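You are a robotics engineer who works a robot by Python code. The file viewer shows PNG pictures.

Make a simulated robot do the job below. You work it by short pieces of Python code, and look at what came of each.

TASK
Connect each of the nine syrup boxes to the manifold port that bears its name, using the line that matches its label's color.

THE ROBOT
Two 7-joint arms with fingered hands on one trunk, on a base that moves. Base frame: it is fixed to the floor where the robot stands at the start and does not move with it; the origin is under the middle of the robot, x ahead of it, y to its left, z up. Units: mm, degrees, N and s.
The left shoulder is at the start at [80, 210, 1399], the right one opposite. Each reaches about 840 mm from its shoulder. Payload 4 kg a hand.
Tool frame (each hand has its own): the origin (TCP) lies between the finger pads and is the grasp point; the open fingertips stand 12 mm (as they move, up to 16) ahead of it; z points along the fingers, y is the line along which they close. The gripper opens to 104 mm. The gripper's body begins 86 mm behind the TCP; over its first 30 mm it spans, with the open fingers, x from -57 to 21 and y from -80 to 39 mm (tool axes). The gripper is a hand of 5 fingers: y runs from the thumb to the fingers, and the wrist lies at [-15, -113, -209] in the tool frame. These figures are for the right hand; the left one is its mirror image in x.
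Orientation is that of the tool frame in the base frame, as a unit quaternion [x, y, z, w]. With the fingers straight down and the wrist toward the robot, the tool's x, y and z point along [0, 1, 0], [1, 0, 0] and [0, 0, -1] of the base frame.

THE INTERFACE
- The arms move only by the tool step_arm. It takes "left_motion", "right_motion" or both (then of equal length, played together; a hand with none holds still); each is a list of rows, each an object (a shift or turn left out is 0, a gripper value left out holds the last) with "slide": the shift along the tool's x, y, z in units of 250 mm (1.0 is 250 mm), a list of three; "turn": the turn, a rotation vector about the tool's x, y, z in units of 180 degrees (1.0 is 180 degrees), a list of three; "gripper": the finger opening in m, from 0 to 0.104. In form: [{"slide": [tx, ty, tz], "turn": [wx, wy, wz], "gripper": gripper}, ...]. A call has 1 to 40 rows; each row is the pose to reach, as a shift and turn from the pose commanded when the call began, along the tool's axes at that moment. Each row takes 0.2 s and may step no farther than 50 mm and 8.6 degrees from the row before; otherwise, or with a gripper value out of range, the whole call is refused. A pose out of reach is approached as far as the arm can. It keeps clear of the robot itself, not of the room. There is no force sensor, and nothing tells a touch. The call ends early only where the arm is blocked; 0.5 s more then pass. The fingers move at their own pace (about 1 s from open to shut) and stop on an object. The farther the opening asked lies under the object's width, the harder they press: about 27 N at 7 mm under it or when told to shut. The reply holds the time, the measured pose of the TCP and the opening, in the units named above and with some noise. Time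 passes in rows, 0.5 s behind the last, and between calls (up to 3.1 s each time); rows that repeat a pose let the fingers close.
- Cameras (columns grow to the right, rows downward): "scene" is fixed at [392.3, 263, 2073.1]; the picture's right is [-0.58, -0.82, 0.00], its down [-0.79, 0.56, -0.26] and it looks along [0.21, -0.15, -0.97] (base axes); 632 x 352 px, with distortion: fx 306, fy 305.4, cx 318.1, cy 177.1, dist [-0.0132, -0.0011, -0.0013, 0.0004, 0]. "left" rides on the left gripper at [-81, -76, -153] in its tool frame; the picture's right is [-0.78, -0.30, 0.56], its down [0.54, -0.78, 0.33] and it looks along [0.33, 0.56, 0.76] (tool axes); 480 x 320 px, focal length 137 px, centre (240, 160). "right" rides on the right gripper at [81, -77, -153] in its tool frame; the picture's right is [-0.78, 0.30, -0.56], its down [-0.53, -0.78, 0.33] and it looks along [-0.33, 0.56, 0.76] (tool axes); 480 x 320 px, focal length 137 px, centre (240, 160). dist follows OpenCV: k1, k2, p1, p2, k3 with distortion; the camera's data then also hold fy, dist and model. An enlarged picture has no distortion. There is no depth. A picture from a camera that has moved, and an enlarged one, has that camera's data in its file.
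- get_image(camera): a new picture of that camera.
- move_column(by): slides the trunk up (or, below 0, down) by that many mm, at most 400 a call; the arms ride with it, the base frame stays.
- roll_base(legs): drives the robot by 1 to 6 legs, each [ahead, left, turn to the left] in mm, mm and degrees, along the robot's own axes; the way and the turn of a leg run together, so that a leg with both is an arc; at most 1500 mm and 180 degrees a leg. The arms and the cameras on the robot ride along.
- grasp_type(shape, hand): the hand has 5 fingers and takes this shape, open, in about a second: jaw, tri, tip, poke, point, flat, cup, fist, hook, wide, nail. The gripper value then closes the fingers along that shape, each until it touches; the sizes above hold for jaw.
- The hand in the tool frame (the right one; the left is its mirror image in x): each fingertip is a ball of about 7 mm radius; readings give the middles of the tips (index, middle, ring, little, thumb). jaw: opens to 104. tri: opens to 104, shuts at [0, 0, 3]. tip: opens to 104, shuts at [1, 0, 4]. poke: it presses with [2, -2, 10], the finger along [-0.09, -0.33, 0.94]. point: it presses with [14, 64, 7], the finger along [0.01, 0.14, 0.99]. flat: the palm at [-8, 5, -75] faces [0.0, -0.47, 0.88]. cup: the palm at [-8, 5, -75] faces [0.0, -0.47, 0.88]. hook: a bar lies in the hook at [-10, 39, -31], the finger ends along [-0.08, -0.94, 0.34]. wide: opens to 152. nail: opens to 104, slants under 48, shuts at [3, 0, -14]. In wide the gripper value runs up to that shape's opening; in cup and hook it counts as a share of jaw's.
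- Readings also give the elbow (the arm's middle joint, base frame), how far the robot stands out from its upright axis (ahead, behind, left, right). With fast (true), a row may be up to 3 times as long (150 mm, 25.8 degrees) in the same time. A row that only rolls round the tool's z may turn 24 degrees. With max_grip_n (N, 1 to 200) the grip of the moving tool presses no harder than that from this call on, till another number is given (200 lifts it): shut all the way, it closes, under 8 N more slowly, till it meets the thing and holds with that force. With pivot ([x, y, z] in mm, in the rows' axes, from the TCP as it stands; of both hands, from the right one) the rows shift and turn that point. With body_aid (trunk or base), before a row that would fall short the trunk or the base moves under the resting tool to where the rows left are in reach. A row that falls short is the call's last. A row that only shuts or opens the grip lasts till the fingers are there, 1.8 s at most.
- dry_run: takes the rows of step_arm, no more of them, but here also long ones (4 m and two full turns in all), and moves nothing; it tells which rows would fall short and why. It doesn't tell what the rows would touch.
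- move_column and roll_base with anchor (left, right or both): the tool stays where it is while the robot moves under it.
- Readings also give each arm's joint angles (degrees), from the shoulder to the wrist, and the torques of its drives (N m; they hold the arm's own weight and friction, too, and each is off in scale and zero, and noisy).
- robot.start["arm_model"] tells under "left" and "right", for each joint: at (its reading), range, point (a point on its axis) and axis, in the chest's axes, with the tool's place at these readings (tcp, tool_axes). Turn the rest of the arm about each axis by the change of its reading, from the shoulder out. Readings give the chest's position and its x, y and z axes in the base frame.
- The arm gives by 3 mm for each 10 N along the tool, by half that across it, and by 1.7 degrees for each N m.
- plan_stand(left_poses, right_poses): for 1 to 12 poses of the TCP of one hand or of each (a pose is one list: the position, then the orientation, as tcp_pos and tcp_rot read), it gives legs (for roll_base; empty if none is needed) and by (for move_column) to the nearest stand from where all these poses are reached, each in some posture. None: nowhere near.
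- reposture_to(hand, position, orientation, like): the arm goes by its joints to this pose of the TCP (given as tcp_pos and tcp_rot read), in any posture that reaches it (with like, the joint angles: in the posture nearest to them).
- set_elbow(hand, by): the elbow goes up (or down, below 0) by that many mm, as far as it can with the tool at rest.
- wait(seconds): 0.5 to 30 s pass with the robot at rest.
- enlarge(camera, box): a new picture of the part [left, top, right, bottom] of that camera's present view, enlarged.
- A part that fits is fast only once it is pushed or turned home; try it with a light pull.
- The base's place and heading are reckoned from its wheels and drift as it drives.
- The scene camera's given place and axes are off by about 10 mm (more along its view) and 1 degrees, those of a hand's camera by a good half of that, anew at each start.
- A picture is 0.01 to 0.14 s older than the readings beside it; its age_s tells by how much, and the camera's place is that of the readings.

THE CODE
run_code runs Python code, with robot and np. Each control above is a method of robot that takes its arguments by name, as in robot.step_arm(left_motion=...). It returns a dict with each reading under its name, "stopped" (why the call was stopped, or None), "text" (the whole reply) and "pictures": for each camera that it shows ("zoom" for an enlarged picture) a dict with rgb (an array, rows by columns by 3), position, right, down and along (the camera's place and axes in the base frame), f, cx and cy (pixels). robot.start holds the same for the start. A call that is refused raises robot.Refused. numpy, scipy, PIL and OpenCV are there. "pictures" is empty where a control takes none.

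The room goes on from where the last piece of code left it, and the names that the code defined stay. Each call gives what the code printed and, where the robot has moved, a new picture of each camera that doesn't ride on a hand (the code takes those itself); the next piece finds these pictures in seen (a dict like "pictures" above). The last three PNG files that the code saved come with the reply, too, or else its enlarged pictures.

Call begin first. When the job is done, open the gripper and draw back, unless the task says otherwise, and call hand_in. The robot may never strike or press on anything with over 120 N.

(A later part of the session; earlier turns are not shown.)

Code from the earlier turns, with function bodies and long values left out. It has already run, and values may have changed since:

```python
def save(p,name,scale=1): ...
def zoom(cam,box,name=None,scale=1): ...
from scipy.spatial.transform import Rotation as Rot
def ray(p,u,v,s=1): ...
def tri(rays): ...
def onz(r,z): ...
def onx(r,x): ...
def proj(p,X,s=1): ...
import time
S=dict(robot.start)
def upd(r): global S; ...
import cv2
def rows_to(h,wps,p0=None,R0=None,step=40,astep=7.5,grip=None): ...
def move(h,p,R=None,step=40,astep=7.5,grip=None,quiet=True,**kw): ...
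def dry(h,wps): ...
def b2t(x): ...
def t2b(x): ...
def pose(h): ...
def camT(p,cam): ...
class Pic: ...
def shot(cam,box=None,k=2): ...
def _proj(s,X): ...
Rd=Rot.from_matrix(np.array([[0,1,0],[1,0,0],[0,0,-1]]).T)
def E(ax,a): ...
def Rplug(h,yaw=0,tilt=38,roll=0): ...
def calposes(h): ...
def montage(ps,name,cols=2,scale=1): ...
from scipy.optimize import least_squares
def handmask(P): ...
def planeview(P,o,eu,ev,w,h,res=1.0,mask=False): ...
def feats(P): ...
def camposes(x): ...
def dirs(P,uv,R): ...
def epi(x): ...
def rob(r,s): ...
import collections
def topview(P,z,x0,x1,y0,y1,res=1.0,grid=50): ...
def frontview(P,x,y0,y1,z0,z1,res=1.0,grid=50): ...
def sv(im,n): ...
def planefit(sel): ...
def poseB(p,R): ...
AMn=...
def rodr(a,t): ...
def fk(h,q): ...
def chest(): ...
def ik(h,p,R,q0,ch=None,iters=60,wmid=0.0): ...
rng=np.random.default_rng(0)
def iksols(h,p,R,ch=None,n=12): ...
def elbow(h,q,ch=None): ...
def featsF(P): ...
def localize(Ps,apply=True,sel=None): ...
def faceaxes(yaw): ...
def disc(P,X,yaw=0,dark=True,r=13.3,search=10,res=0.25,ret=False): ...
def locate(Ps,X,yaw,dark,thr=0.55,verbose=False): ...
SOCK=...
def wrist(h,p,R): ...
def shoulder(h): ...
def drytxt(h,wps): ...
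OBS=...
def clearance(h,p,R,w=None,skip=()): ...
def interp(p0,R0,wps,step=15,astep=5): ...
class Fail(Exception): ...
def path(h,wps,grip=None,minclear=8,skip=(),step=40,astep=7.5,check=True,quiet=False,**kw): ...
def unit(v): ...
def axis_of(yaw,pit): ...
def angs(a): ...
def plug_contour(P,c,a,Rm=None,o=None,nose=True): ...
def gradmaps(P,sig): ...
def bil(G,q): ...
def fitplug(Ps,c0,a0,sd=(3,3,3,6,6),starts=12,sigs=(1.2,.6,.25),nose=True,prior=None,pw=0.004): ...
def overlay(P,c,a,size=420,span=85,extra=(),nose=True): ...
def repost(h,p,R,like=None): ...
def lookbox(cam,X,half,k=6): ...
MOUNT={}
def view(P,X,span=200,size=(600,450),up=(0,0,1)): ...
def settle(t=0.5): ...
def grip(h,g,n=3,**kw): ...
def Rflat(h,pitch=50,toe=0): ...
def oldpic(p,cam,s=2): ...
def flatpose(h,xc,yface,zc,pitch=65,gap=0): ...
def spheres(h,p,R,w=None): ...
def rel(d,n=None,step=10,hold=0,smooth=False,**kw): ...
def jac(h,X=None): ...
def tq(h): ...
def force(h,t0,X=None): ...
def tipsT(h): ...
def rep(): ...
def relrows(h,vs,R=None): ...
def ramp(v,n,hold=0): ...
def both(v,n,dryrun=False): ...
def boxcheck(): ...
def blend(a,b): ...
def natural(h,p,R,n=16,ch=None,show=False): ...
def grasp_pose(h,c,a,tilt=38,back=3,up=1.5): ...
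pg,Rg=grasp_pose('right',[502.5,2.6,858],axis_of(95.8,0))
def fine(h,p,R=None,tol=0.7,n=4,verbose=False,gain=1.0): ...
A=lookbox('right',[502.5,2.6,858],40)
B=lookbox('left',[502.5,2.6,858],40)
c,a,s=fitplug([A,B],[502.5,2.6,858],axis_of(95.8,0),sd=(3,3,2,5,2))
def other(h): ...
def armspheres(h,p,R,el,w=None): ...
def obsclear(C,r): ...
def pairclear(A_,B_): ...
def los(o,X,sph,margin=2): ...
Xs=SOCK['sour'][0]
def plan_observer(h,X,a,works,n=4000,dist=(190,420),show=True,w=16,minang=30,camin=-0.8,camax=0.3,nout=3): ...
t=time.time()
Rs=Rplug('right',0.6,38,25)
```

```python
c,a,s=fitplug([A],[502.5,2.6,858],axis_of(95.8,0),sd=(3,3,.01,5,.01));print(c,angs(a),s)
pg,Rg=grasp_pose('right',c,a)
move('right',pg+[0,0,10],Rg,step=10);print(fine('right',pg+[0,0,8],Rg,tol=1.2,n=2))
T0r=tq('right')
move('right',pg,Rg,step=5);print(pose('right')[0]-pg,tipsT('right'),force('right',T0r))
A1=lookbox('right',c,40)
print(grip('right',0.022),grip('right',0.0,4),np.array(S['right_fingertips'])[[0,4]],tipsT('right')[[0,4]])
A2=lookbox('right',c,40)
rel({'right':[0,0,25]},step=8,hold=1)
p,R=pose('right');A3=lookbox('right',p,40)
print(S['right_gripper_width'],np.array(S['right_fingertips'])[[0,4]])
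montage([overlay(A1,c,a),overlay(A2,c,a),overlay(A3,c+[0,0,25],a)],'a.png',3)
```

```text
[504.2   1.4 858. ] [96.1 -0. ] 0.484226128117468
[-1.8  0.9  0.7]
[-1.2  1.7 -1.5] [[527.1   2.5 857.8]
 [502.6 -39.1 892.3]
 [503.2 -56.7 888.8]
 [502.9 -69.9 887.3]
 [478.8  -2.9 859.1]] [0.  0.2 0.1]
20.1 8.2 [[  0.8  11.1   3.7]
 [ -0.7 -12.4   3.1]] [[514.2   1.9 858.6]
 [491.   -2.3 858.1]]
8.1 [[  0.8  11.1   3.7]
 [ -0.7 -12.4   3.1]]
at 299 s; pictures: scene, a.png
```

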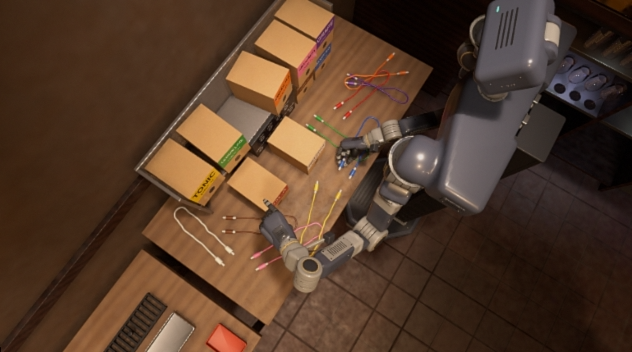

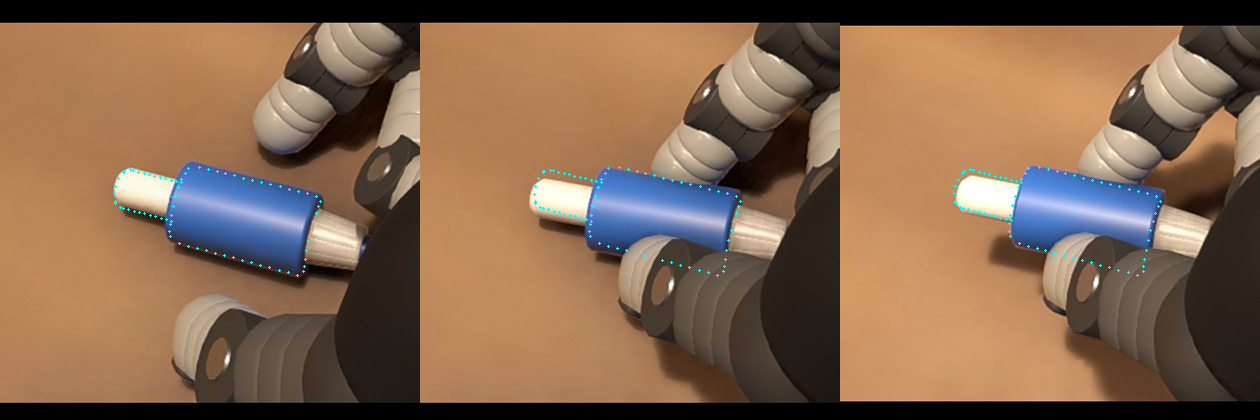

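```python
HELD={'right':None,'left':None}
def nominal_held(h,tilt=38,back=3):
    R=Rplug(h,0,tilt);a=R.inv().apply([1,0,0]);return np.array([0,0,3.8])+a*back,a
HELD['right']=nominal_held('right')
def heldT(h,p=None,R=None):
    if p is None: p,R=pose(h)
    return p+R.apply(HELD[h][0]),R.apply(HELD[h][1])
pp,Rp=np.array([690,-260,990.]),Rplug('right',10,38,25)
path('right',[([510,-40,950],Rplug('right',90)),([600,-200,980],Rplug('right',50,38,10)),(pp,Rp)])
c,a=heldT('right')
ob=plan_observer('left',c+a*20,a,[pose('right')],dist=(170,330))
```

```text
right at [ 690.  -260.5  992.7] err [-0.  -0.5  2.7] ang 0.5 clear (np.float64(40.1), 'table', 0) J [77, -24, -90, 112, -39, -78, 103] elbow [ 268. -258. 1060.]
  obs [ 737. -161. 1010.] cam [ 553. -118. 1031.] ang 69 D 216 [  82.  -29.  -72.  100.   48.  -54. -110.]
  obs [ 746. -158. 1052.] cam [ 570.  -90. 1031.] ang 72 D 223 [  82.  -21.  -79.  104.   51.  -54. -126.]
  obs [ 733. -168. 1054.] cam [ 578.  -60. 1033.] ang 74 D 242 [  63.   19.  -82.   89.  114.  -43. -119.]
at 302 s; pictures: scene
```

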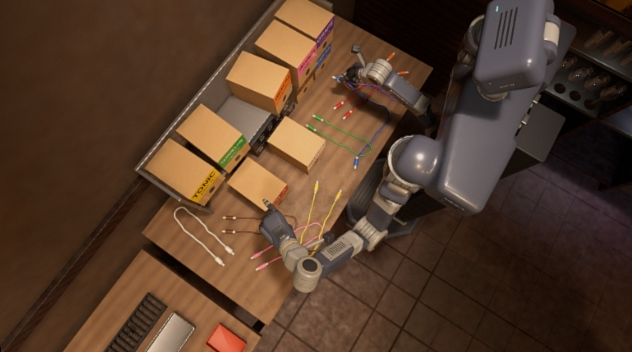

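```python
_path=path
def armclear(h,wps):
    o_=other(h);W=armspheres(o_,*pose(o_),b2t(S[o_+'_elbow']))
    q=np.array(S[h+'_joint angles']);m1=m2=1e9
    for p,R in interp(*pose(h),wps,30,10):
        q,ok=ik(h,p,R,q,iters=15);sp=armspheres(h,p,R,elbow(h,q))
        m1=min(m1,pairclear(sp,W));m2=min(m2,obsclear(sp[0][-7:],sp[1][-7:]))
    return round(m1),round(m2)
def path(h,wps,minarm=20,**kw):
    ac=armclear(h,wps)
    if min(ac)<minarm: raise Fail('arm clearance (other arm, room) %s'%(ac,))
    return _path(h,wps,**kw)
po,Ro=ob[2];print(Ro.as_matrix().round(2))
po=po+[-30,50,20]
wps=[([620,100,1130],pose('left')[1]*Rot.from_rotvec((pose('left')[1].inv()*Ro).as_rotvec()*.6)),(po,Ro)]
print(armclear('left',wps),drytxt('left',wps))
grip('left',0.0,1)
path('left',wps)
settle()
c0,a0=heldT('right')
A=lookbox('right',c0+a0*8,40);B=lookbox('left',c0+a0*8,40)
c,a,s=fitplug([A,B],c0,a0,sd=(3,3,3,8,8));p,R=pose('right');print(c,angs(a),s,R.inv().apply(c-p),HELD['right'][0],angs(a0))
montage([overlay(A,c,a),overlay(B,c,a,extra=[tipsT('right')[[0,4]]])],'a.png',2)
```

```text
[[ 0.8 -0.1  0.6]
 [ 0.5 -0.7 -0.6]
 [ 0.5  0.8 -0.5]]
(94, 72) every row is in reach
left at [ 704.  -117.7 1072.4] err [ 1.1 -0.  -1.2] ang 0.3 clear (np.float64(54.7), 'diet', 19) J [65, 1, -57, 97, 92, -69, -110] elbow [ 296.   52. 1032.]
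[ 694.6 -259.6  988.2] [13.6  2. ] 0.47662004284308 [2.7 1.1 6.8] [ 2.4 -0.   5.6] [9.9 0.3]
at 312 s; pictures: scene, a.png
```

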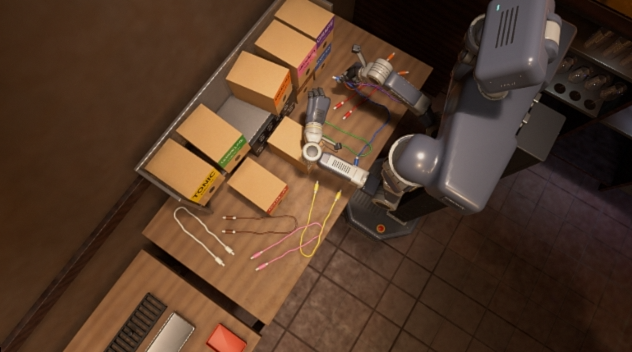

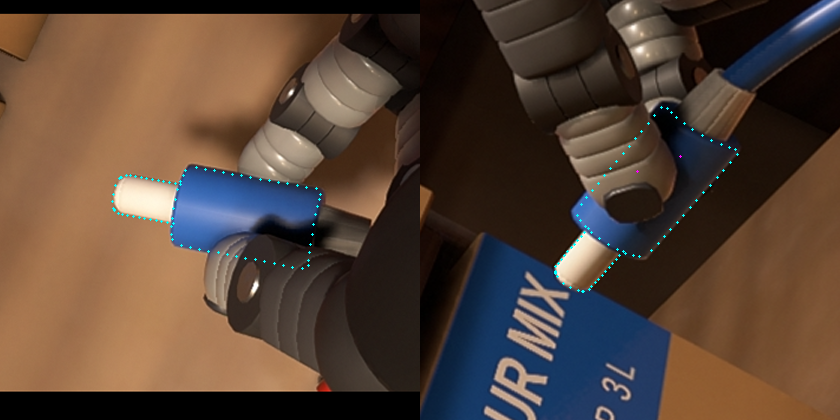

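```python
def setheld(h,c,a):
    p,R=pose(h);HELD[h]=(R.inv().apply(c-p),R.inv().apply(a))
def setheldP(h,P,c,a):
    R=P.R0*MOUNT[h][1].inv();p=P.pos0-R.apply(MOUNT[h][0]);HELD[h]=(R.inv().apply(c-p),R.inv().apply(a))
setheld('right',c,a)
def ins_pose(h,X,yaw,gap,roll=20):
    n=axis_of(yaw,0);s=1 if h=='right' else -1
    R0=Rplug(h,yaw,38,s*roll);a=R0.apply(HELD[h][1]);ax=np.cross(a,n)
    R=Rot.from_rotvec(unit(ax)*np.arcsin(np.linalg.norm(ax)))*R0 if np.linalg.norm(ax)>1e-6 else R0
    return np.array(X)-n*(gap+28)-R.apply(HELD[h][0]),R
Xs,ys=SOCK['sour']
w1=ins_pose('right',Xs,ys,15);w2=ins_pose('right',Xs,ys,-14)
print(clearance('right',*w1,9),clearance('right',*w2,9))
path('right',[(w1[0]+[-30,0,40],w1[1]),w1])
print(drytxt('right',[w2]))
ob=plan_observer('left',Xs-[8,0,0],axis_of(ys,0),[w1,w2],dist=(200,400))
A=lookbox('right',Xs-[20,0,0],40);B=lookbox('left',Xs-[20,0,0],40)
c0,a0=heldT('right')
montage([overlay(A,c0+a0*10,a0),overlay(B,c0+a0*10,a0,span=120)],'a.png',2)
```

```text
(np.float64(22.4), 'table', 10) (np.float64(-4.7), 'upperR', 20)
right at [ 769.2 -331.6  885.3] err [-1.3  1.9 -1.2] ang 0.2 clear (np.float64(22.4), 'table', 10) J [106, -34, -93, 82, -54, -55, 109] elbow [ 342. -208. 1084.]
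right hand would fall short: row 1 (row 1: joint 1 at its end (1 is at the shoulder); short by 32.0 mm and 0.0 degrees; another posture of the arm reaches the last pose; with body_aid the robot looks for a place from which the rows are in reach)
  obs [ 753. -198. 1140.] cam [ 621.  -78. 1078.] ang 45 D 374 [  42.   25.  -64.   92.  110.  -43. -128.]
  obs [ 634. -197.  946.] cam [ 641.  -34. 1042.] ang 53 D 379 [  37.   33.  -82.   96.   57.  -76. -151.]
  obs [ 745. -239. 1150.] cam [ 650.  -86. 1092.] ang 42 D 362 [  34.   37.  -64.   89.  109.  -46. -134.]
at 320 s; pictures: scene, a.png
```

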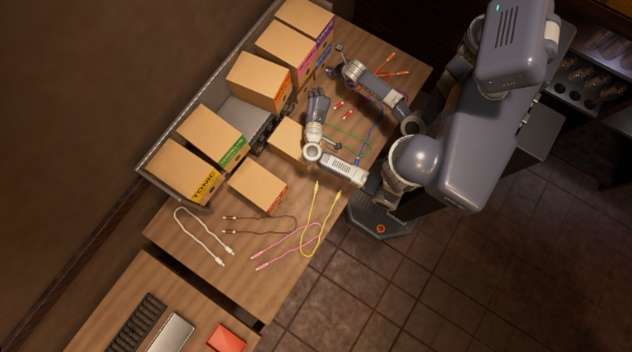

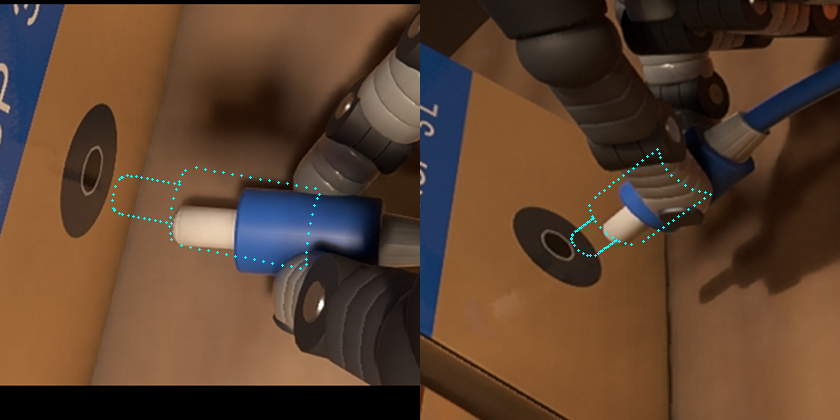

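```python
del OBS['upperR'],OBS['upperL']
OBS.update(grape=([810,-391,1005],[1000,-264,1139]),cran=([797,-253,1005],[1000,-127,1139]),ginger=([796,-50,1005],[1000,40,1139]),ginger2=([806,-111,1005],[1000,-50,1139]),lemon=([804,173,1005],[1000,305,1139]),tonic=([811,315,1005],[1000,442,1139]))
c,a,s=fitplug([A,B],c0,a0,sd=(3,3,3,8,8));p,R=pose('right');print(c,angs(a),s,R.inv().apply(c-p),HELD['right'][0],angs(a0),np.array(S['right_fingertips'])[[0,4]])
montage([overlay(A,c,a),overlay(B,c,a,span=120)],'a.png',2)
rel({'right':[-20,0,10]},step=10)
upd(robot.set_elbow(hand='right',by=-80));print(S['right_joint angles'],b2t(S['right_elbow']))
natural('right',*w2,show=True)
```

```text
[ 772.2 -330.7  880.3] [6.9 0.4] 0.37621839388595907 [-0.6  0.7  5.8] [2.7 1.1 6.8] [ 0.5 -0.1] [[  0.8  11.1   3.7]
 [  2.5 -13.4   3.6]]
[106.0, -17.3, -110.6, 88.0, -42.2, -68.8, 120.1] [ 320.1 -284.8 1044.4]
    35 39 [-10.  17.  -8.  76. -29. -74. 133.] [ 382. -363. 1041.]
    35 38 [ -5.  17. -14.  76. -27. -75. 134.] [ 385. -371. 1041.]
    35 37 [ -2.  18. -18.  76. -26. -75. 135.] [ 386. -376. 1042.]
    35 35 [  2.  18. -25.  76. -25. -76. 137.] [ 390. -384. 1043.]
at 325 s; pictures: scene, a.png
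```

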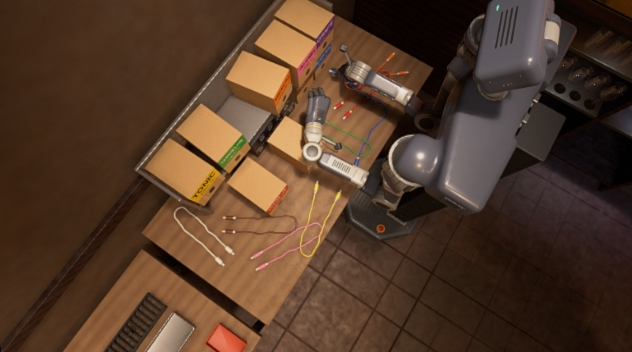

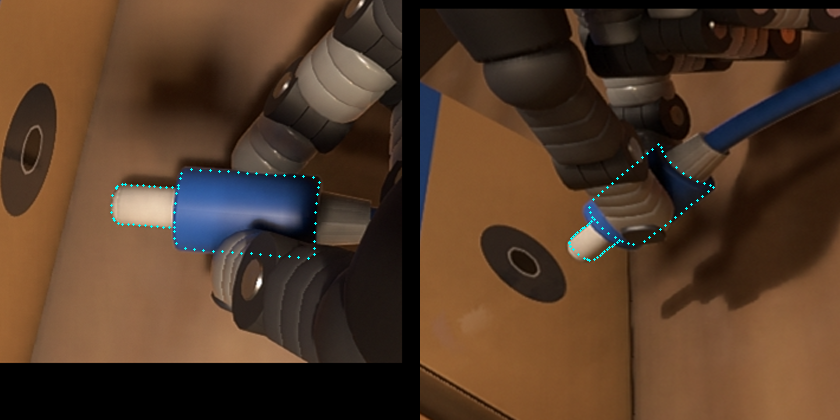

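```python
def table(box=(120,0,440,352),k=3,z=856,area=(380,880,-640,690),res=1.1,name='t.png'):
    P=shot('scene',list(box),k);sv(topview(P,z,*area,res,100),name);return P
SC=table((265,30,476,264),3,area=(380,880,-640,150),res=0.8)
B=shot('left',None,2);B.save('b.png')
```

```text
at 332 s; pictures: t.png, b.png
```

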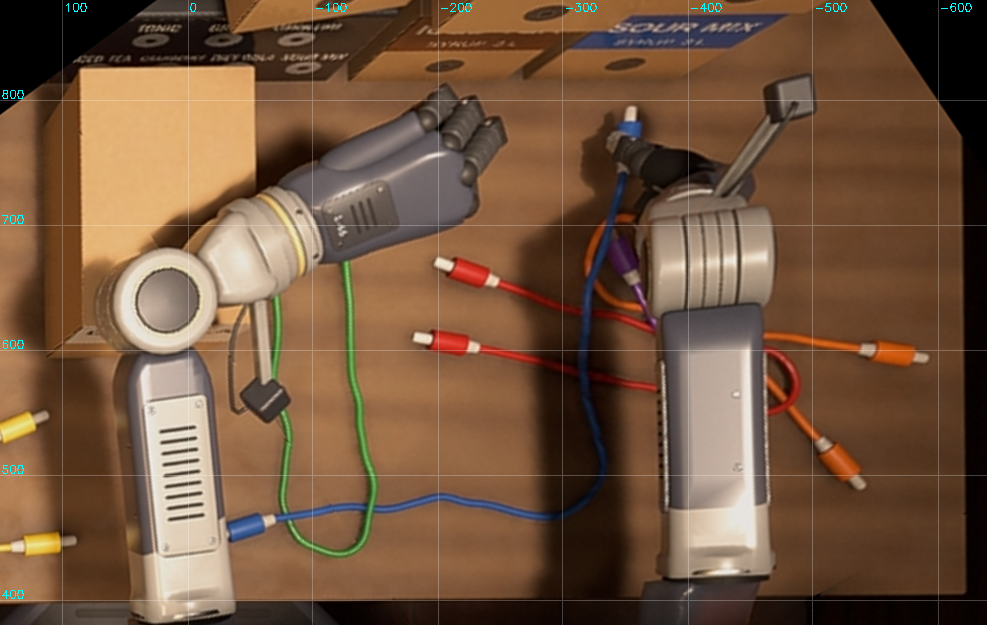

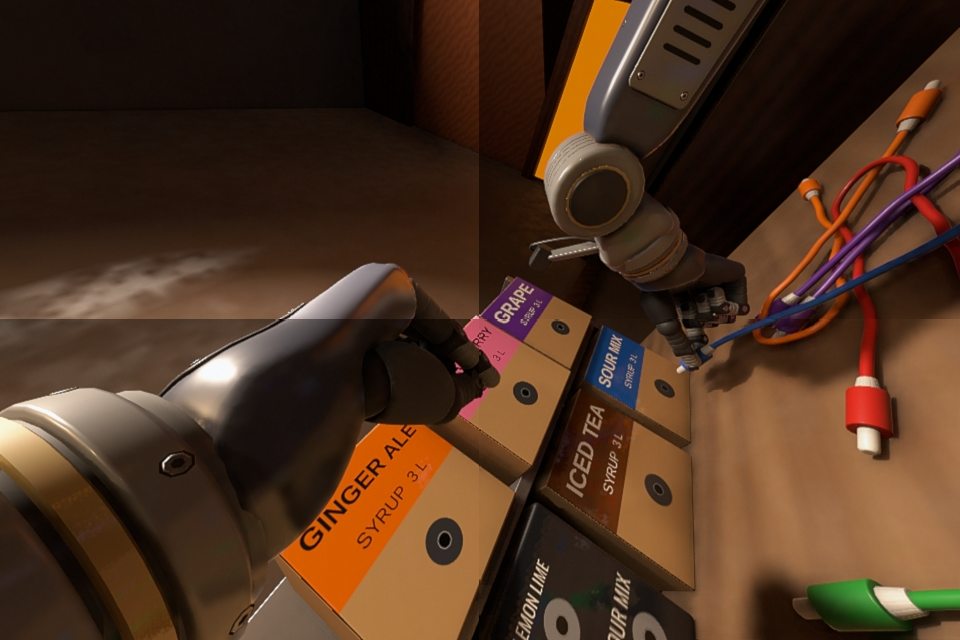

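```python
def measure_held(h,obs=True,sd=(3,3,3,8,8),name='a.png',store=True,starts=10):
    c0,a0=heldT(h)
    Ps=[lookbox(h,c0+a0*12,40)]+([lookbox(other(h),c0+a0*12,40)] if obs else [])
    c,a,s=fitplug(Ps,c0,a0,sd=sd,starts=starts)
    p,R=pose(h);print('held',R.inv().apply(c-p),'axis(tool) yaw %.1f tilt %.1f'%(np.degrees(np.arcsin(R.inv().apply(a)[1])),np.degrees(np.arctan2(R.inv().apply(a)[2],abs(R.inv().apply(a)[0])))),'score %.2f'%s,'w',S[h+'_gripper_width'],np.array(S[h+'_fingertips'])[[0,4]].tolist(),'t',S['clock'])
    if store: setheld(h,c,a)
    if name: montage([overlay(P,c,a) for P in Ps],name,2)
    return c,a,Ps
c,a,Ps=measure_held('right')
p,R=pose('right');pn=np.array([700,-335,930.])
path('right',[(pn,R)],check=False)
q=natural('right',pn,R,show=True)
repost('right',pn,R,q)
c,a,Ps=measure_held('right',name='b.png')
```

```text
held [2.  2.1 7.7] axis(tool) yaw -2.9 tilt 37.1 score 0.34 w 7.3 [[0.8, 10.7, 3.9], [-2.9, -12.6, 2.9]] t 325.1
right at [ 698.  -335.   932.4] err [-2.  -0.   2.4] ang 0.3 clear (np.float64(38.7), 'table', 10) J [79, -2, -99, 103, -32, -84, 129] elbow [ 293. -369. 1035.]
    31 31 [-35.   1.  14. 102. -31. -84. 131.] [ 299. -376. 1033.]
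    30 30 [-14.   1.  -7. 102. -31. -85. 131.] [ 300. -378. 1033.]
    30 30 [-14.   1.  -7. 102. -31. -85. 131.] [ 300. -378. 1033.]
    30 30 [  2.   1. -23. 102. -31. -85. 131.] [ 300. -380. 1033.]
right at [ 701.8 -334.2  930.6] J [-8, 1, -13, 102, -31, -85, 131] elbow [ 297. -378. 1036.]
held [1.6 4.2 7.2] axis(tool) yaw -1.4 tilt 36.2 score 0.36 w 7.6 [[0.8, 10.7, 3.9], [0.4, -12.0, 2.6]] t 343.4
at 345 s; pictures: scene, a.png, b.png
```

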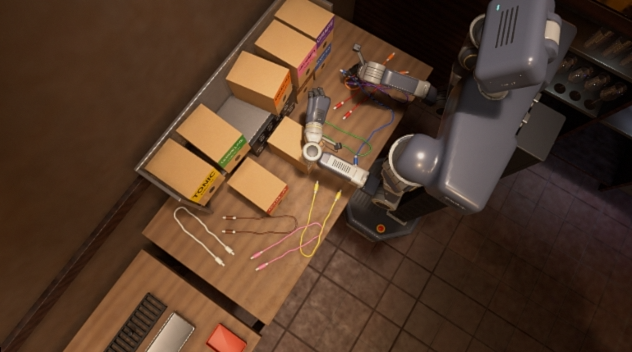

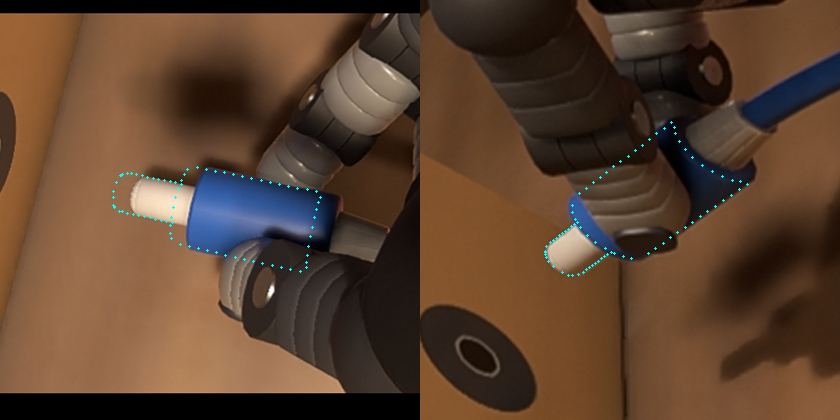

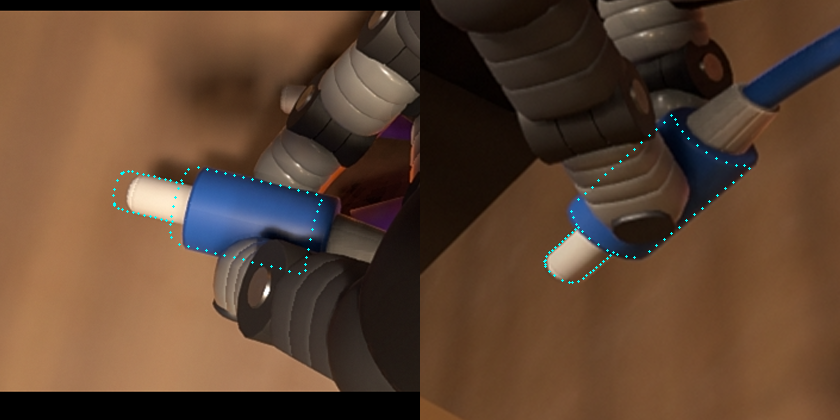

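```python
def escore(G,q,n,w):
    sh=q.shape[:-1];g=bil(G,q.reshape(-1,2)).reshape(*sh,6)
    gn=np.linalg.norm(g[...,:3]*n[...,:1]+g[...,3:]*n[...,1:],axis=-1);gt=np.linalg.norm(g[...,:3]*n[...,1:]-g[...,3:]*n[...,:1],axis=-1)
    gn=np.maximum(gn-.7*gt,0)
    return (w*gn/(gn+.35)).sum(-1)/w.sum()
def search2d(P,c,a,rng_mm=6,rng_deg=12,nose=True):
    k=P.f/((c-P.pos)@P.R.apply([0,0,1]));q,n,w=plug_contour(P,c,a,nose=nose);piv=P.proj(c+a*14)
    best=(0,0,0)
    for sg,dm,dd,st,sa in((.5,rng_mm,rng_deg,.6,3.),(.25,.8,3,.2,.75)):
        G=gradmaps(P,max(.8,sg*k));g=np.arange(-dm,dm+1e-6,st)*k;U,V=np.meshgrid(g+best[0],g+best[1]);O=np.c_[U.ravel(),V.ravel()]
        res=[]
        for th in best[2]+np.arange(-dd,dd+1e-6,sa):
            t=np.radians(th);Rm=np.array([[np.cos(t),-np.sin(t)],[np.sin(t),np.cos(t)]])
            s=escore(G,((q-piv)@Rm.T+piv)[None]+O[:,None],(n@Rm.T)[None],w);i=s.argmax();res.append((s[i],O[i,0],O[i,1],th))
        b=max(res);best=b[1:]
    t=np.radians(best[2]);Rm=np.array([[np.cos(t),-np.sin(t)],[np.sin(t),np.cos(t)]])
    return [(P.proj(c+a*s_)-piv)@Rm.T+piv+best[:2] for s_ in(-10,14,28)],b[0]
def fitplug2(Ps,c0,a0,rng_mm=6,rng_deg=12,nose=True,verbose=False):
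    c,a=np.array(c0,float),unit(a0);y0=angs(a)
    for it in range(3):
        obs=[search2d(P,c,a,rng_mm if it==0 else 1.8,rng_deg if it==0 else 6,nose) for P in Ps]
        def res(x):
            cc=c0+x[:3];aa=axis_of(y0[0]+x[3],y0[1]+x[4]);o=[]
            for P,(u,s) in zip(Ps,obs):
                k=P.f/((cc-P.pos)@P.R.apply([0,0,1]))
                o.append((P.proj(cc+aa*14)-u[1])/k/.5)
                d=unit(P.proj(cc+aa*28)-P.proj(cc-aa*10));e=unit(u[2]-u[0]);o.append([np.degrees(d[0]*e[1]-d[1]*e[0])/.7])
            return np.r_[np.concatenate(o),x[:3]/4,x[3:]/6]
        r=least_squares(res,np.zeros(5));x=r.x;c=c0+x[:3];a=axis_of(y0[0]+x[3],y0[1]+x[4])
    return c,a,[round(float(o[1]),2) for o in obs],r.fun[:3*len(Ps)]
def measure_held(h,obs=True,name='a.png',store=True,Ps=None,rng_mm=6,extra=()):
    c0,a0=heldT(h)
    if Ps is None: Ps=[lookbox(h,c0+a0*18,40)]+([lookbox(other(h),c0+a0*18,40)] if obs else [])
    c,a,s,e=fitplug2(Ps,c0,a0,rng_mm)
    p,R=pose(h);print('held',R.inv().apply(c-p),'axis(tool) yaw %.1f tilt %.1f'%(np.degrees(np.arcsin(R.inv().apply(a)[1])),np.degrees(np.arctan2(R.inv().apply(a)[2],abs(R.inv().apply(a)[0])))),'score',s,'res',e,'w',S[h+'_gripper_width'])
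    if store: setheld(h,c,a)
    if name: montage([overlay(P,c,a,extra=extra) for P in Ps],name,2)
    return c,a,Ps
t=time.time();c,a,Ps=measure_held('right',Ps=Ps);print(time.time()-t)
```

```text
held [0.1 3.8 6.1] axis(tool) yaw -2.5 tilt 35.5 score [0.49, 0.41] res [-2.6  0.5 -0.   1.4 -2.   0. ] w 7.6
1.6569609642028809
at 345 s; pictures: a.png
```

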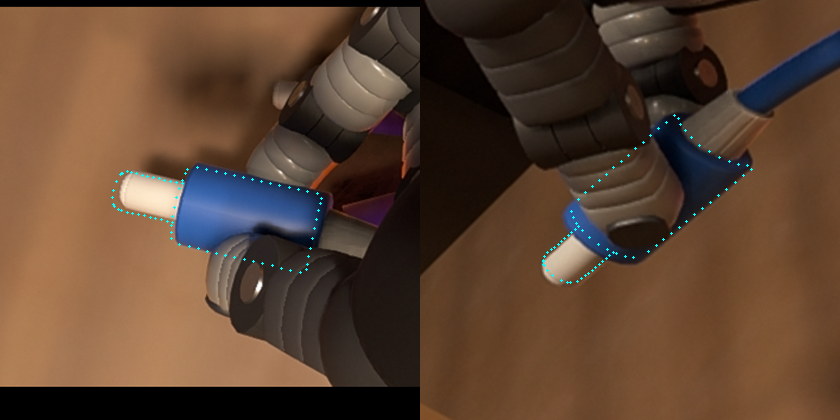

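```python
np.set_printoptions(precision=2)
rec=[]
for i in range(8):
    settle()
    p=robot.get_image(camera='left')['pictures']['left'];a_,b_=camT(p,'left')
    tp,tR=pose('left')
    rec.append((a_,b_,tp,tR,p['rgb']))
R00=rec[0][1];T00=rec[0][3]
g0=cv2.cvtColor(rec[0][4],cv2.COLOR_RGB2GRAY).astype(np.float32)[120:320,160:360]
for a_,b_,tp,tR,im in rec:
    g=cv2.cvtColor(im,cv2.COLOR_RGB2GRAY).astype(np.float32)[120:320,160:360]
    print(a_-rec[0][0],np.degrees((b_*R00.inv()).as_rotvec()),'| tcp',tp-rec[0][2],np.degrees((tR*T00.inv()).as_rotvec()),'| mount',tR.inv().apply(a_-tp),np.round(cv2.phaseCorrelate(g0,g)[0],2))
```

```text
[0. 0. 0.] [0. 0. 0.] | tcp [0. 0. 0.] [0. 0. 0.] | mount [ -81.32  -77.05 -153.39] [0. 0.]
[0. 0. 0.] [-0.  0.  0.] | tcp [0. 0. 0.] [0. 0. 0.] | mount [ -81.32  -77.05 -153.39] [-0.  0.]
[0. 0. 0.] [0. 0. 0.] | tcp [0. 0. 0.] [0. 0. 0.] | mount [ -81.32  -77.05 -153.39] [-0.    0.01]
[0. 0. 0.] [0. 0. 0.] | tcp [0. 0. 0.] [0. 0. 0.] | mount [ -81.32  -77.05 -153.39] [-0.    0.01]
[0. 0. 0.] [-0. -0.  0.] | tcp [0. 0. 0.] [0. 0. 0.] | mount [ -81.32  -77.05 -153.39] [0.02 0.01]
[0. 0. 0.] [0. 0. 0.] | tcp [0. 0. 0.] [0. 0. 0.] | mount [ -81.32  -77.05 -153.39] [0.02 0.  ]
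[0.  0.  0.1] [-0. -0.  0.] | tcp [0. 0. 0.] [0. 0. 0.] | mount [ -81.28  -76.97 -153.43] [0.01 0.01]
[0. 0. 0.] [-0.  0.  0.] | tcp [0. 0. 0.] [0. 0. 0.] | mount [ -81.32  -77.05 -153.39] [0.01 0.01]
at 358 s; pictures: scene
```

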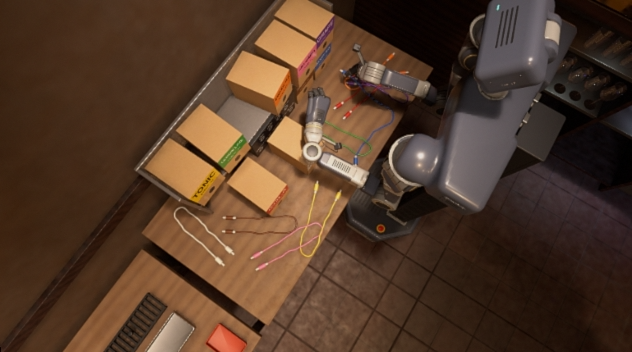

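```python
np.set_printoptions(precision=1)
def ringpts(X,yaw,r,n=36):
    nn,eu,ev=faceaxes(yaw);t=np.linspace(0,2*np.pi,n,endpoint=False)[:,None];return np.array(X)+r*(np.cos(t)*eu+np.sin(t)*ev)
def relmeas(h,X,yaw,dark=True,name='a.png',obs=True,rng_mm=6,Ps=None,quiet=False):
    c0,a0=heldT(h);n,eu,ev=faceaxes(yaw);X=np.array(X,float)
    mid=(c0+a0*5+X)/2
    if Ps is None: Ps=[lookbox(h,mid,40)]+([lookbox(other(h),mid,40)] if obs else [])
    sh=[];ds=[]
    for P in Ps:
        Y,s=disc(P,X,yaw,dark,search=12);d=unit(X-P.pos);dv=X-Y;dv=dv-d*(dv@d)
        P.pos0=P.pos0+dv;sh.append(dv);ds.append(round(float(s),2))
    c,a,s,e=fitplug2(Ps,c0+sh[0],a0,rng_mm)
    tip=c+a*28-X;an=angs(a)
    out=dict(gap=-tip@n,lat=-tip@eu,up=tip[2],dyaw=an[0]-yaw,pitch=an[1],c=c,a=a,tip=tip,sh=sh,Ps=Ps)
    setheld(h,c-sh[0],a)
    if not quiet: print('gap %.1f left %.1f up %.1f | yaw %.1f pitch %.1f |'%(out['gap'],out['lat'],out['up'],out['dyaw'],out['pitch']),'disc',ds,'plug',s,'res',e,'shift',[v.round(1).tolist() for v in sh],'held',HELD[h][0],'w',S[h+'_gripper_width'])
    if name: montage([overlay(P,c,a,extra=[ringpts(X,yaw,13.3)],span=95) for P in Ps],name,2)
    return out
def correct(h,m,yaw,gap,rot=True,step=5):
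    n=axis_of(yaw,0);p,R=pose(h);c,a=heldT(h);tip=c+a*28
    dR=Rot.identity()
    if rot:
        ax=np.cross(a,n);dR=Rot.from_rotvec(ax*np.arcsin(np.linalg.norm(ax))/max(1e-9,np.linalg.norm(ax)))
    newtip=tip-m['tip']-n*gap
    pn=newtip+dR.apply(p-tip);Rn=dR*R
    rows=rows_to(h,[(pn,Rn)],step=step,astep=3);r=upd(robot.step_arm(**{h+'_motion':rows+rows[-1:]}))
    return pn,Rn
HELD['right']=(np.array([0,0,5.5]),HELD['right'][1])
w1=ins_pose('right',Xs,ys,12)
path('right',[(w1[0]+[-20,0,10],w1[1]),w1],step=15)
m=relmeas('right',Xs,ys)
correct('right',m,ys,4)
m=relmeas('right',Xs,ys,name='b.png')
```

```text
right at [ 777.6 -335.1  887.9] err [ 1.1 -0.1  1.2] ang 0.1 clear (np.float64(23.0), 'table', 0) J [-6, 13, -12, 82, -27, -76, 130] elbow [ 362. -370. 1037.]
gap 9.3 left -0.9 up -0.1 | yaw -1.6 pitch -0.0 | disc [0.88, 0.88] plug [0.49, 0.44] res [-0.4  0.3  0.   0.3 -0.5  0. ] shift [[-0.8, 1.7, -0.4], [-0.7, 0.4, -1.8]] held [1.9 1.9 7.1] w 7.4
gap 3.4 left 1.4 up -0.1 | yaw 2.1 pitch 0.2 | disc [0.73, 0.81] plug [0.49, 0.44] res [-0.  -0.  -0.1 -0.   0.   0. ] shift [[0.5, 2.0, 0.0], [-0.7, 0.4, -1.8]] held [0.8 2.3 6.5] w 7.4
at 367 s; pictures: scene, a.png, b.png
```

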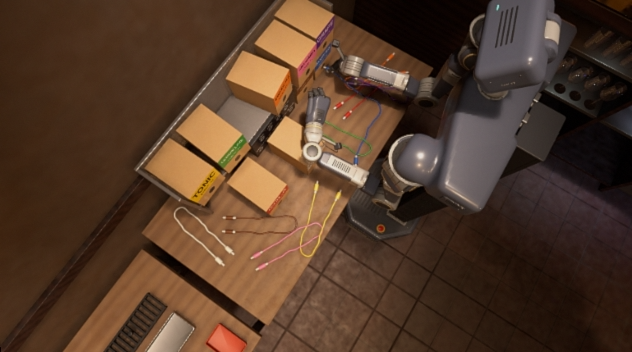

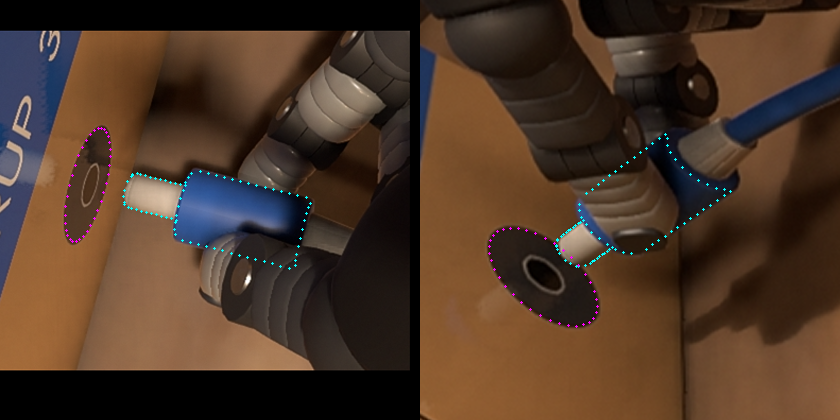

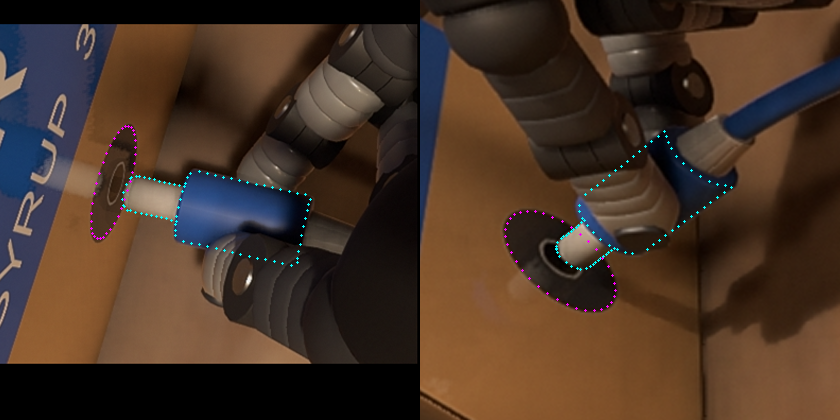

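```python
def push(h,m,yaw,d,gain=0.7,step=3):
    n,eu,ev=faceaxes(yaw);lat=m['tip']-n*(m['tip']@n) if m is not None else np.zeros(3)
    return rel({h:n*d-gain*lat},step=step,hold=1)
push('right',m,ys,2.5);m=relmeas('right',Xs,ys,name=None);T0r=tq('right')
ims=[]
for i in range(2):
    push('right',m,ys,5,gain=0.5);print('F',force('right',T0r),pose('right')[0]);m=relmeas('right',Xs,ys,name=None,rng_mm=5)
    ims+=[overlay(P,m['c'],m['a'],extra=[ringpts(Xs,ys,13.3)]) for P in m['Ps']]
montage(ims,'a.png',2)
```

```text
gap 1.5 left 0.5 up -1.3 | yaw 1.4 pitch -0.2 | disc [0.7, 0.8] plug [0.5, 0.45] res [ 0. -0.  0.  0. -0. -0.] shift [[0.0, 1.3, -0.1], [-0.8, 0.3, -1.8]] held [1.  1.5 7.2] w 7.4
F [ 1.   0.1 -0.4] [ 789.2 -335.8  887.8]
gap -2.1 left -0.4 up -0.4 | yaw 2.9 pitch 1.8 | disc [0.67, 0.84] plug [0.39, 0.38] res [ 1.1 -0.3 -0.1 -0.7  1.   0.1] shift [[0.4, 1.6, -0.0], [-0.7, 0.4, -1.9]] held [0.2 3.2 7.3] w 7.4
F [0.5 1.3 1.1] [ 794.2 -335.7  888. ]
gap -7.2 left 0.5 up 2.5 | yaw 0.8 pitch 4.3 | disc [0.64, 0.7] plug [0.37, 0.3] res [-0.2  0.   0.   0.1 -0.1  0. ] shift [[0.4, 3.0, -0.1], [-0.7, 0.3, -1.7]] held [1.  2.2 6.3] w 7.4
at 378 s; pictures: scene, a.png
```

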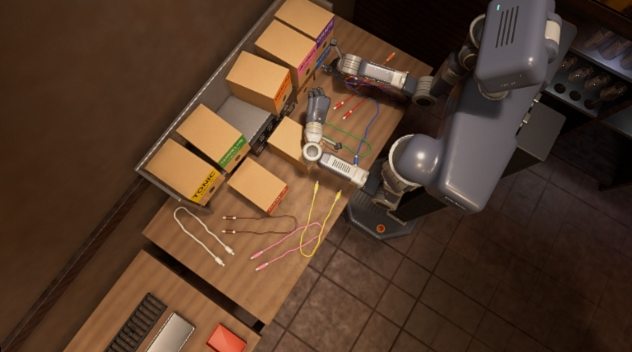

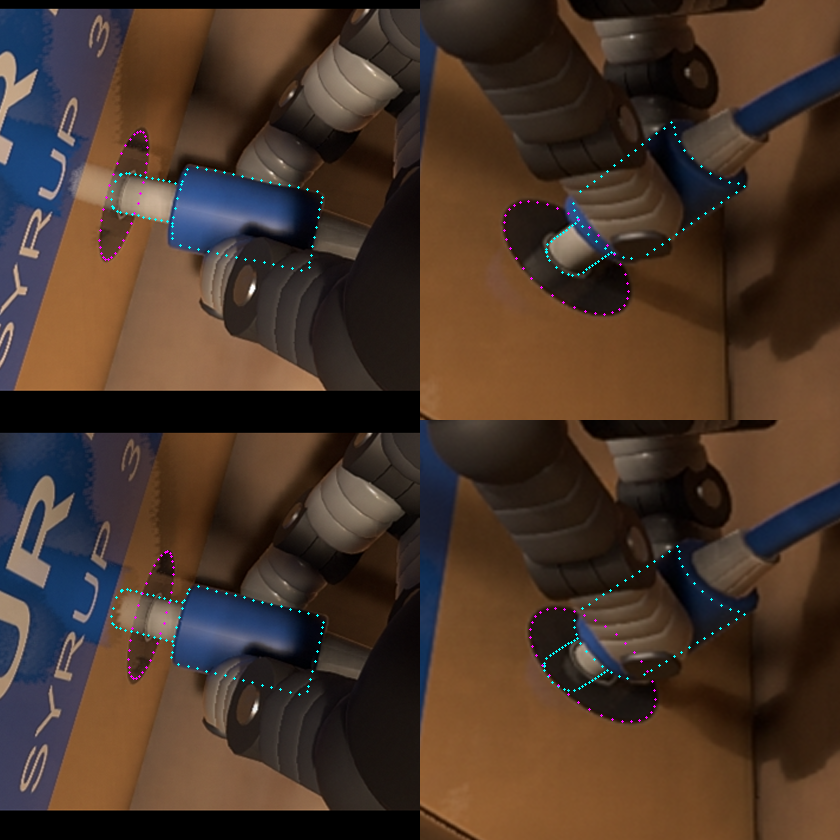

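```python
def sockview(P,X,yaw,span=70,size=(330,330)):
    n=axis_of(yaw,0);return view(P,np.array(X)-n*14,span,size,up=n)
ims=[]
for i in range(4):
    push('right',None,ys,3);F=force('right',T0r);print('F',F,pose('right')[0],np.array(S['right_fingertips'])[[0,4]].tolist())
    ims.append(sockview(lookbox('right',Xs-[14,0,0],40),Xs,ys))
    if F[0]>16: break
montage(ims,'a.png',4)
```

```text
F [5.2 0.2 0.7] [ 794.8 -335.7  887.5] [[0.8, 10.7, 3.9], [0.0, -12.9, 2.4]]
F [ 9.7 -0.  -0.9] [ 795.3 -337.1  886.8] [[0.8, 10.7, 3.9], [0.0, -12.9, 2.4]]
F [14.5 -0.4 -2.2] [ 797.  -336.4  888.3] [[0.8, 10.7, 3.9], [0.0, -12.9, 2.4]]
F [12.   0.1 -1.6] [ 802.8 -335.9  888.4] [[0.8, 10.7, 3.9], [-1.1, -12.1, 2.7]]
at 386 s; pictures: scene, a.png
```

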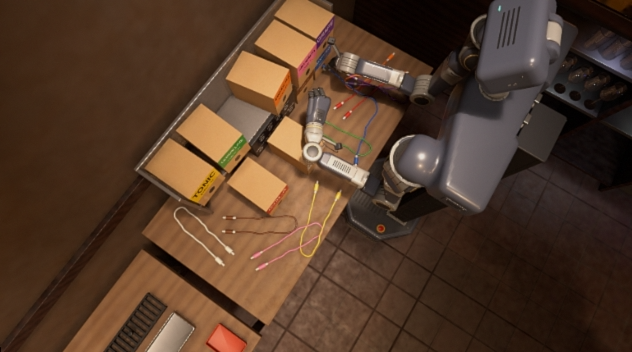

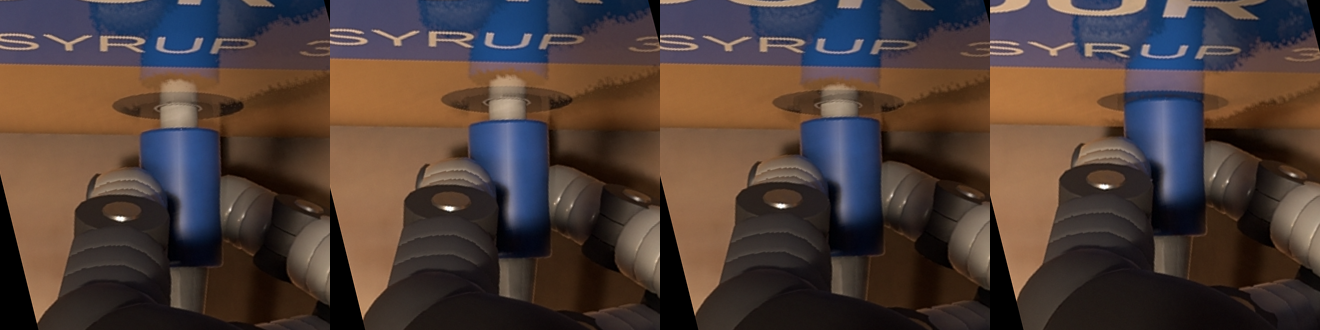

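```python
ims=[]
for d in (2,-9,-3):
    push('right',None,ys,d);F=force('right',T0r);print('F',F,pose('right')[0])
    ims.append(sockview(lookbox('right',Xs-[14,0,0],40),Xs,ys))
push('right',None,ys,3);print(force('right',T0r))
print(grip('right',0.03,5))
p,R=pose('right')
rel({'right':[-12,0,22]},step=8);rel({'right':[-30,0,50]},step=20)
ims.append(sockview(lookbox('right',Xs-[14,0,0],40),Xs,ys))
montage(ims,'a.png',4)
B=lookbox('left',Xs-[60,0,0],80,3);sv(view(B,Xs-[60,0,0],300),'b.png')
```

```text
F [15.4 -0.1 -3.2] [ 803.2 -335.8  888.4]
F [0.  1.1 0.4] [ 801.3 -336.8  886.9]
F [-6.9  0.1  1.4] [ 800.8 -335.6  887.9]
[-1.4  0.  -0.2]
29.0
at 401 s; pictures: scene, a.png, b.png
```

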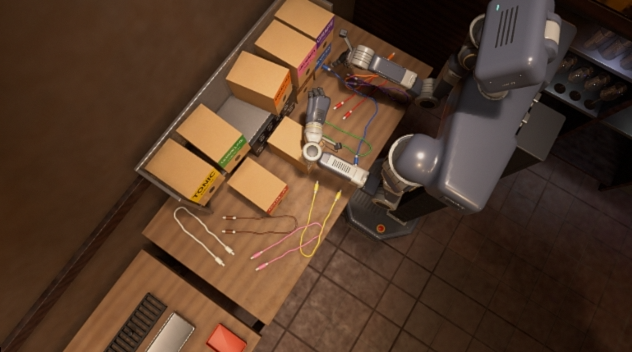

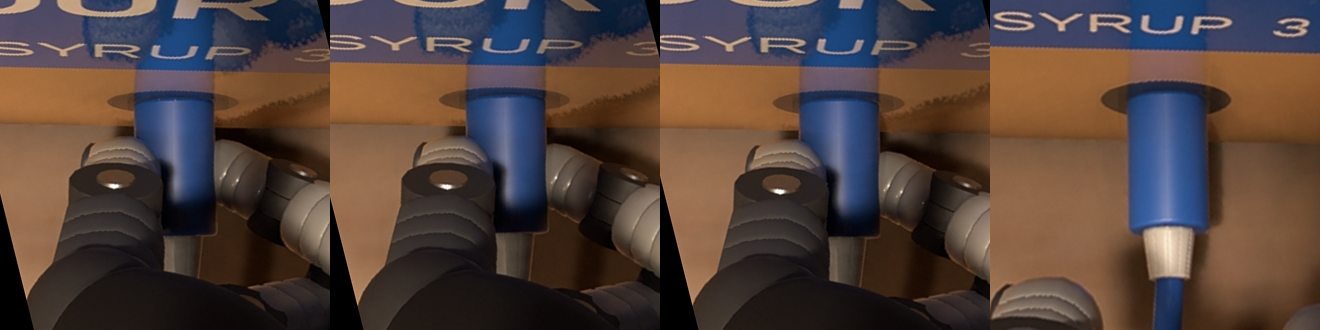

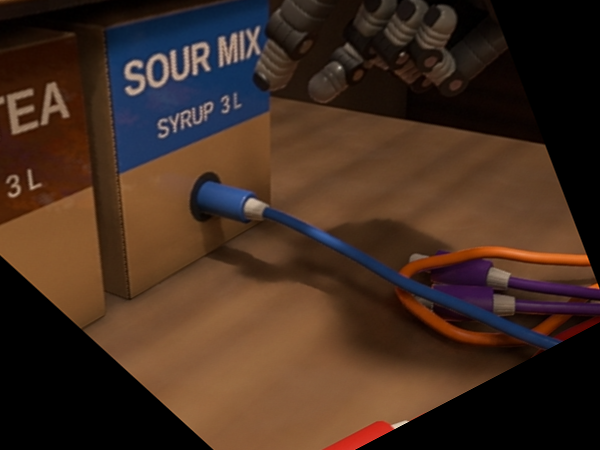

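```python
DONE=['blue-box']
def jmargin(h):
    q=np.array(S[h+'_joint angles']);rg=AMn[h]['rg'];return np.minimum(q-rg[:,0],rg[:,1]-q).min()
def slerp(Ra,Rb,t): return Ra*Rot.from_rotvec((Ra.inv()*Rb).as_rotvec()*t)
RP={'left':E('z',-10)*E('y',-30)*Rd,'right':E('z',10)*E('y',-30)*Rd}
def parkpos(h): c=chest()[0];return np.array([c[0]+380,c[1]+(400 if h=='left' else -400),max(1200,c[2]-120)])
p,R=pose('left')
path('left',[([660,50,1150],slerp(R,RP['left'],.4)),(parkpos('left')+[0,60,0],RP['left'])])
SC=table((265,30,476,264),3,area=(380,880,-640,150),res=0.8)
print(fitplug([SC],[700,-123,858],axis_of(0,0),sd=(4,4,.01,8,.01),starts=6))
Rb=E('z',90)*Rd
for ch in([234,-158,1333],[234,-158,1460]):
  for p,R in [([700,-123,862],Rb),([650,-100,1050],Rb),([560,-20,1150],Rb),([620,-20,1300],E('y',-40)*E('z',60)*Rd),([650,-60,1450],E('y',-70)*E('z',40)*Rd),([850,-520,1450],E('y',-70)*E('z',0)*Rd),([700,-520,862],Rb)]:
    so=iksols('right',p,R,ch,8);print(ch,p,(round(so[0][0]),so[0][1].round()) if so else None)
```

```text
left at [ 618.5  302.1 1212.1] err [ 2.1  3.4 -1.4] ang 0.5 clear (np.float64(64.0), 'diet', 19) J [91, 39, -25, 108, 79, -92, -33] elbow [ 303.  224. 1094.]
(array([ 704.7, -122.2,  858. ]), array([1. , 0.1, 0. ]), np.float64(0.5359185624870345))
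[234, -158, 1333] [700, -123, 862] (58, array([ 18.,  51., -87.,  60.,  86., -50., -59.]))
[234, -158, 1333] [650, -100, 1050] (52, array([ 23.,  72., -87.,  91.,  88., -59., -27.]))
[234, -158, 1333] [560, -20, 1150] (42, array([  7.,  82., -78., 100.,  83., -67.,   2.]))
[234, -158, 1333] [620, -20, 1300] (16, array([ -9.,  83., -61., 113.,  28., -99.,  24.]))
[234, -158, 1333] [650, -60, 1450] (25, array([-35.,  62., -29., 117., -28., -90., -13.]))
[234, -158, 1333] [850, -520, 1450] (47, array([ 54.,  60., -33., 100.,  36., -37.,   9.]))
[234, -158, 1333] [700, -520, 862] (38, array([  56.,   61.,  -94.,   41.,  110.,  -77., -113.]))
[234, -158, 1460] [700, -123, 862] (24, array([ -2.,  42., -69.,  26.,  96., -45., -90.]))
[234, -158, 1460] [650, -100, 1050] (49, array([ 19.,  40., -72.,  80.,  63., -66., -45.]))
[234, -158, 1460] [560, -20, 1150] (50, array([  9.,  68., -92.,  97.,  69., -54.,  -3.]))
[234, -158, 1460] [620, -20, 1300] (31, array([ -1.,  84., -93., 116.,  18., -84.,  49.]))
[234, -158, 1460] [650, -60, 1450] (24, array([-16.,  40., -55., 123., -41., -78.,   7.]))
[234, -158, 1460] [850, -520, 1450] (45, array([ 62.,  40., -44., 101.,  42., -20.,  -6.]))
[234, -158, 1460] [700, -520, 862] None
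at 410 s; pictures: scene, t.png
```

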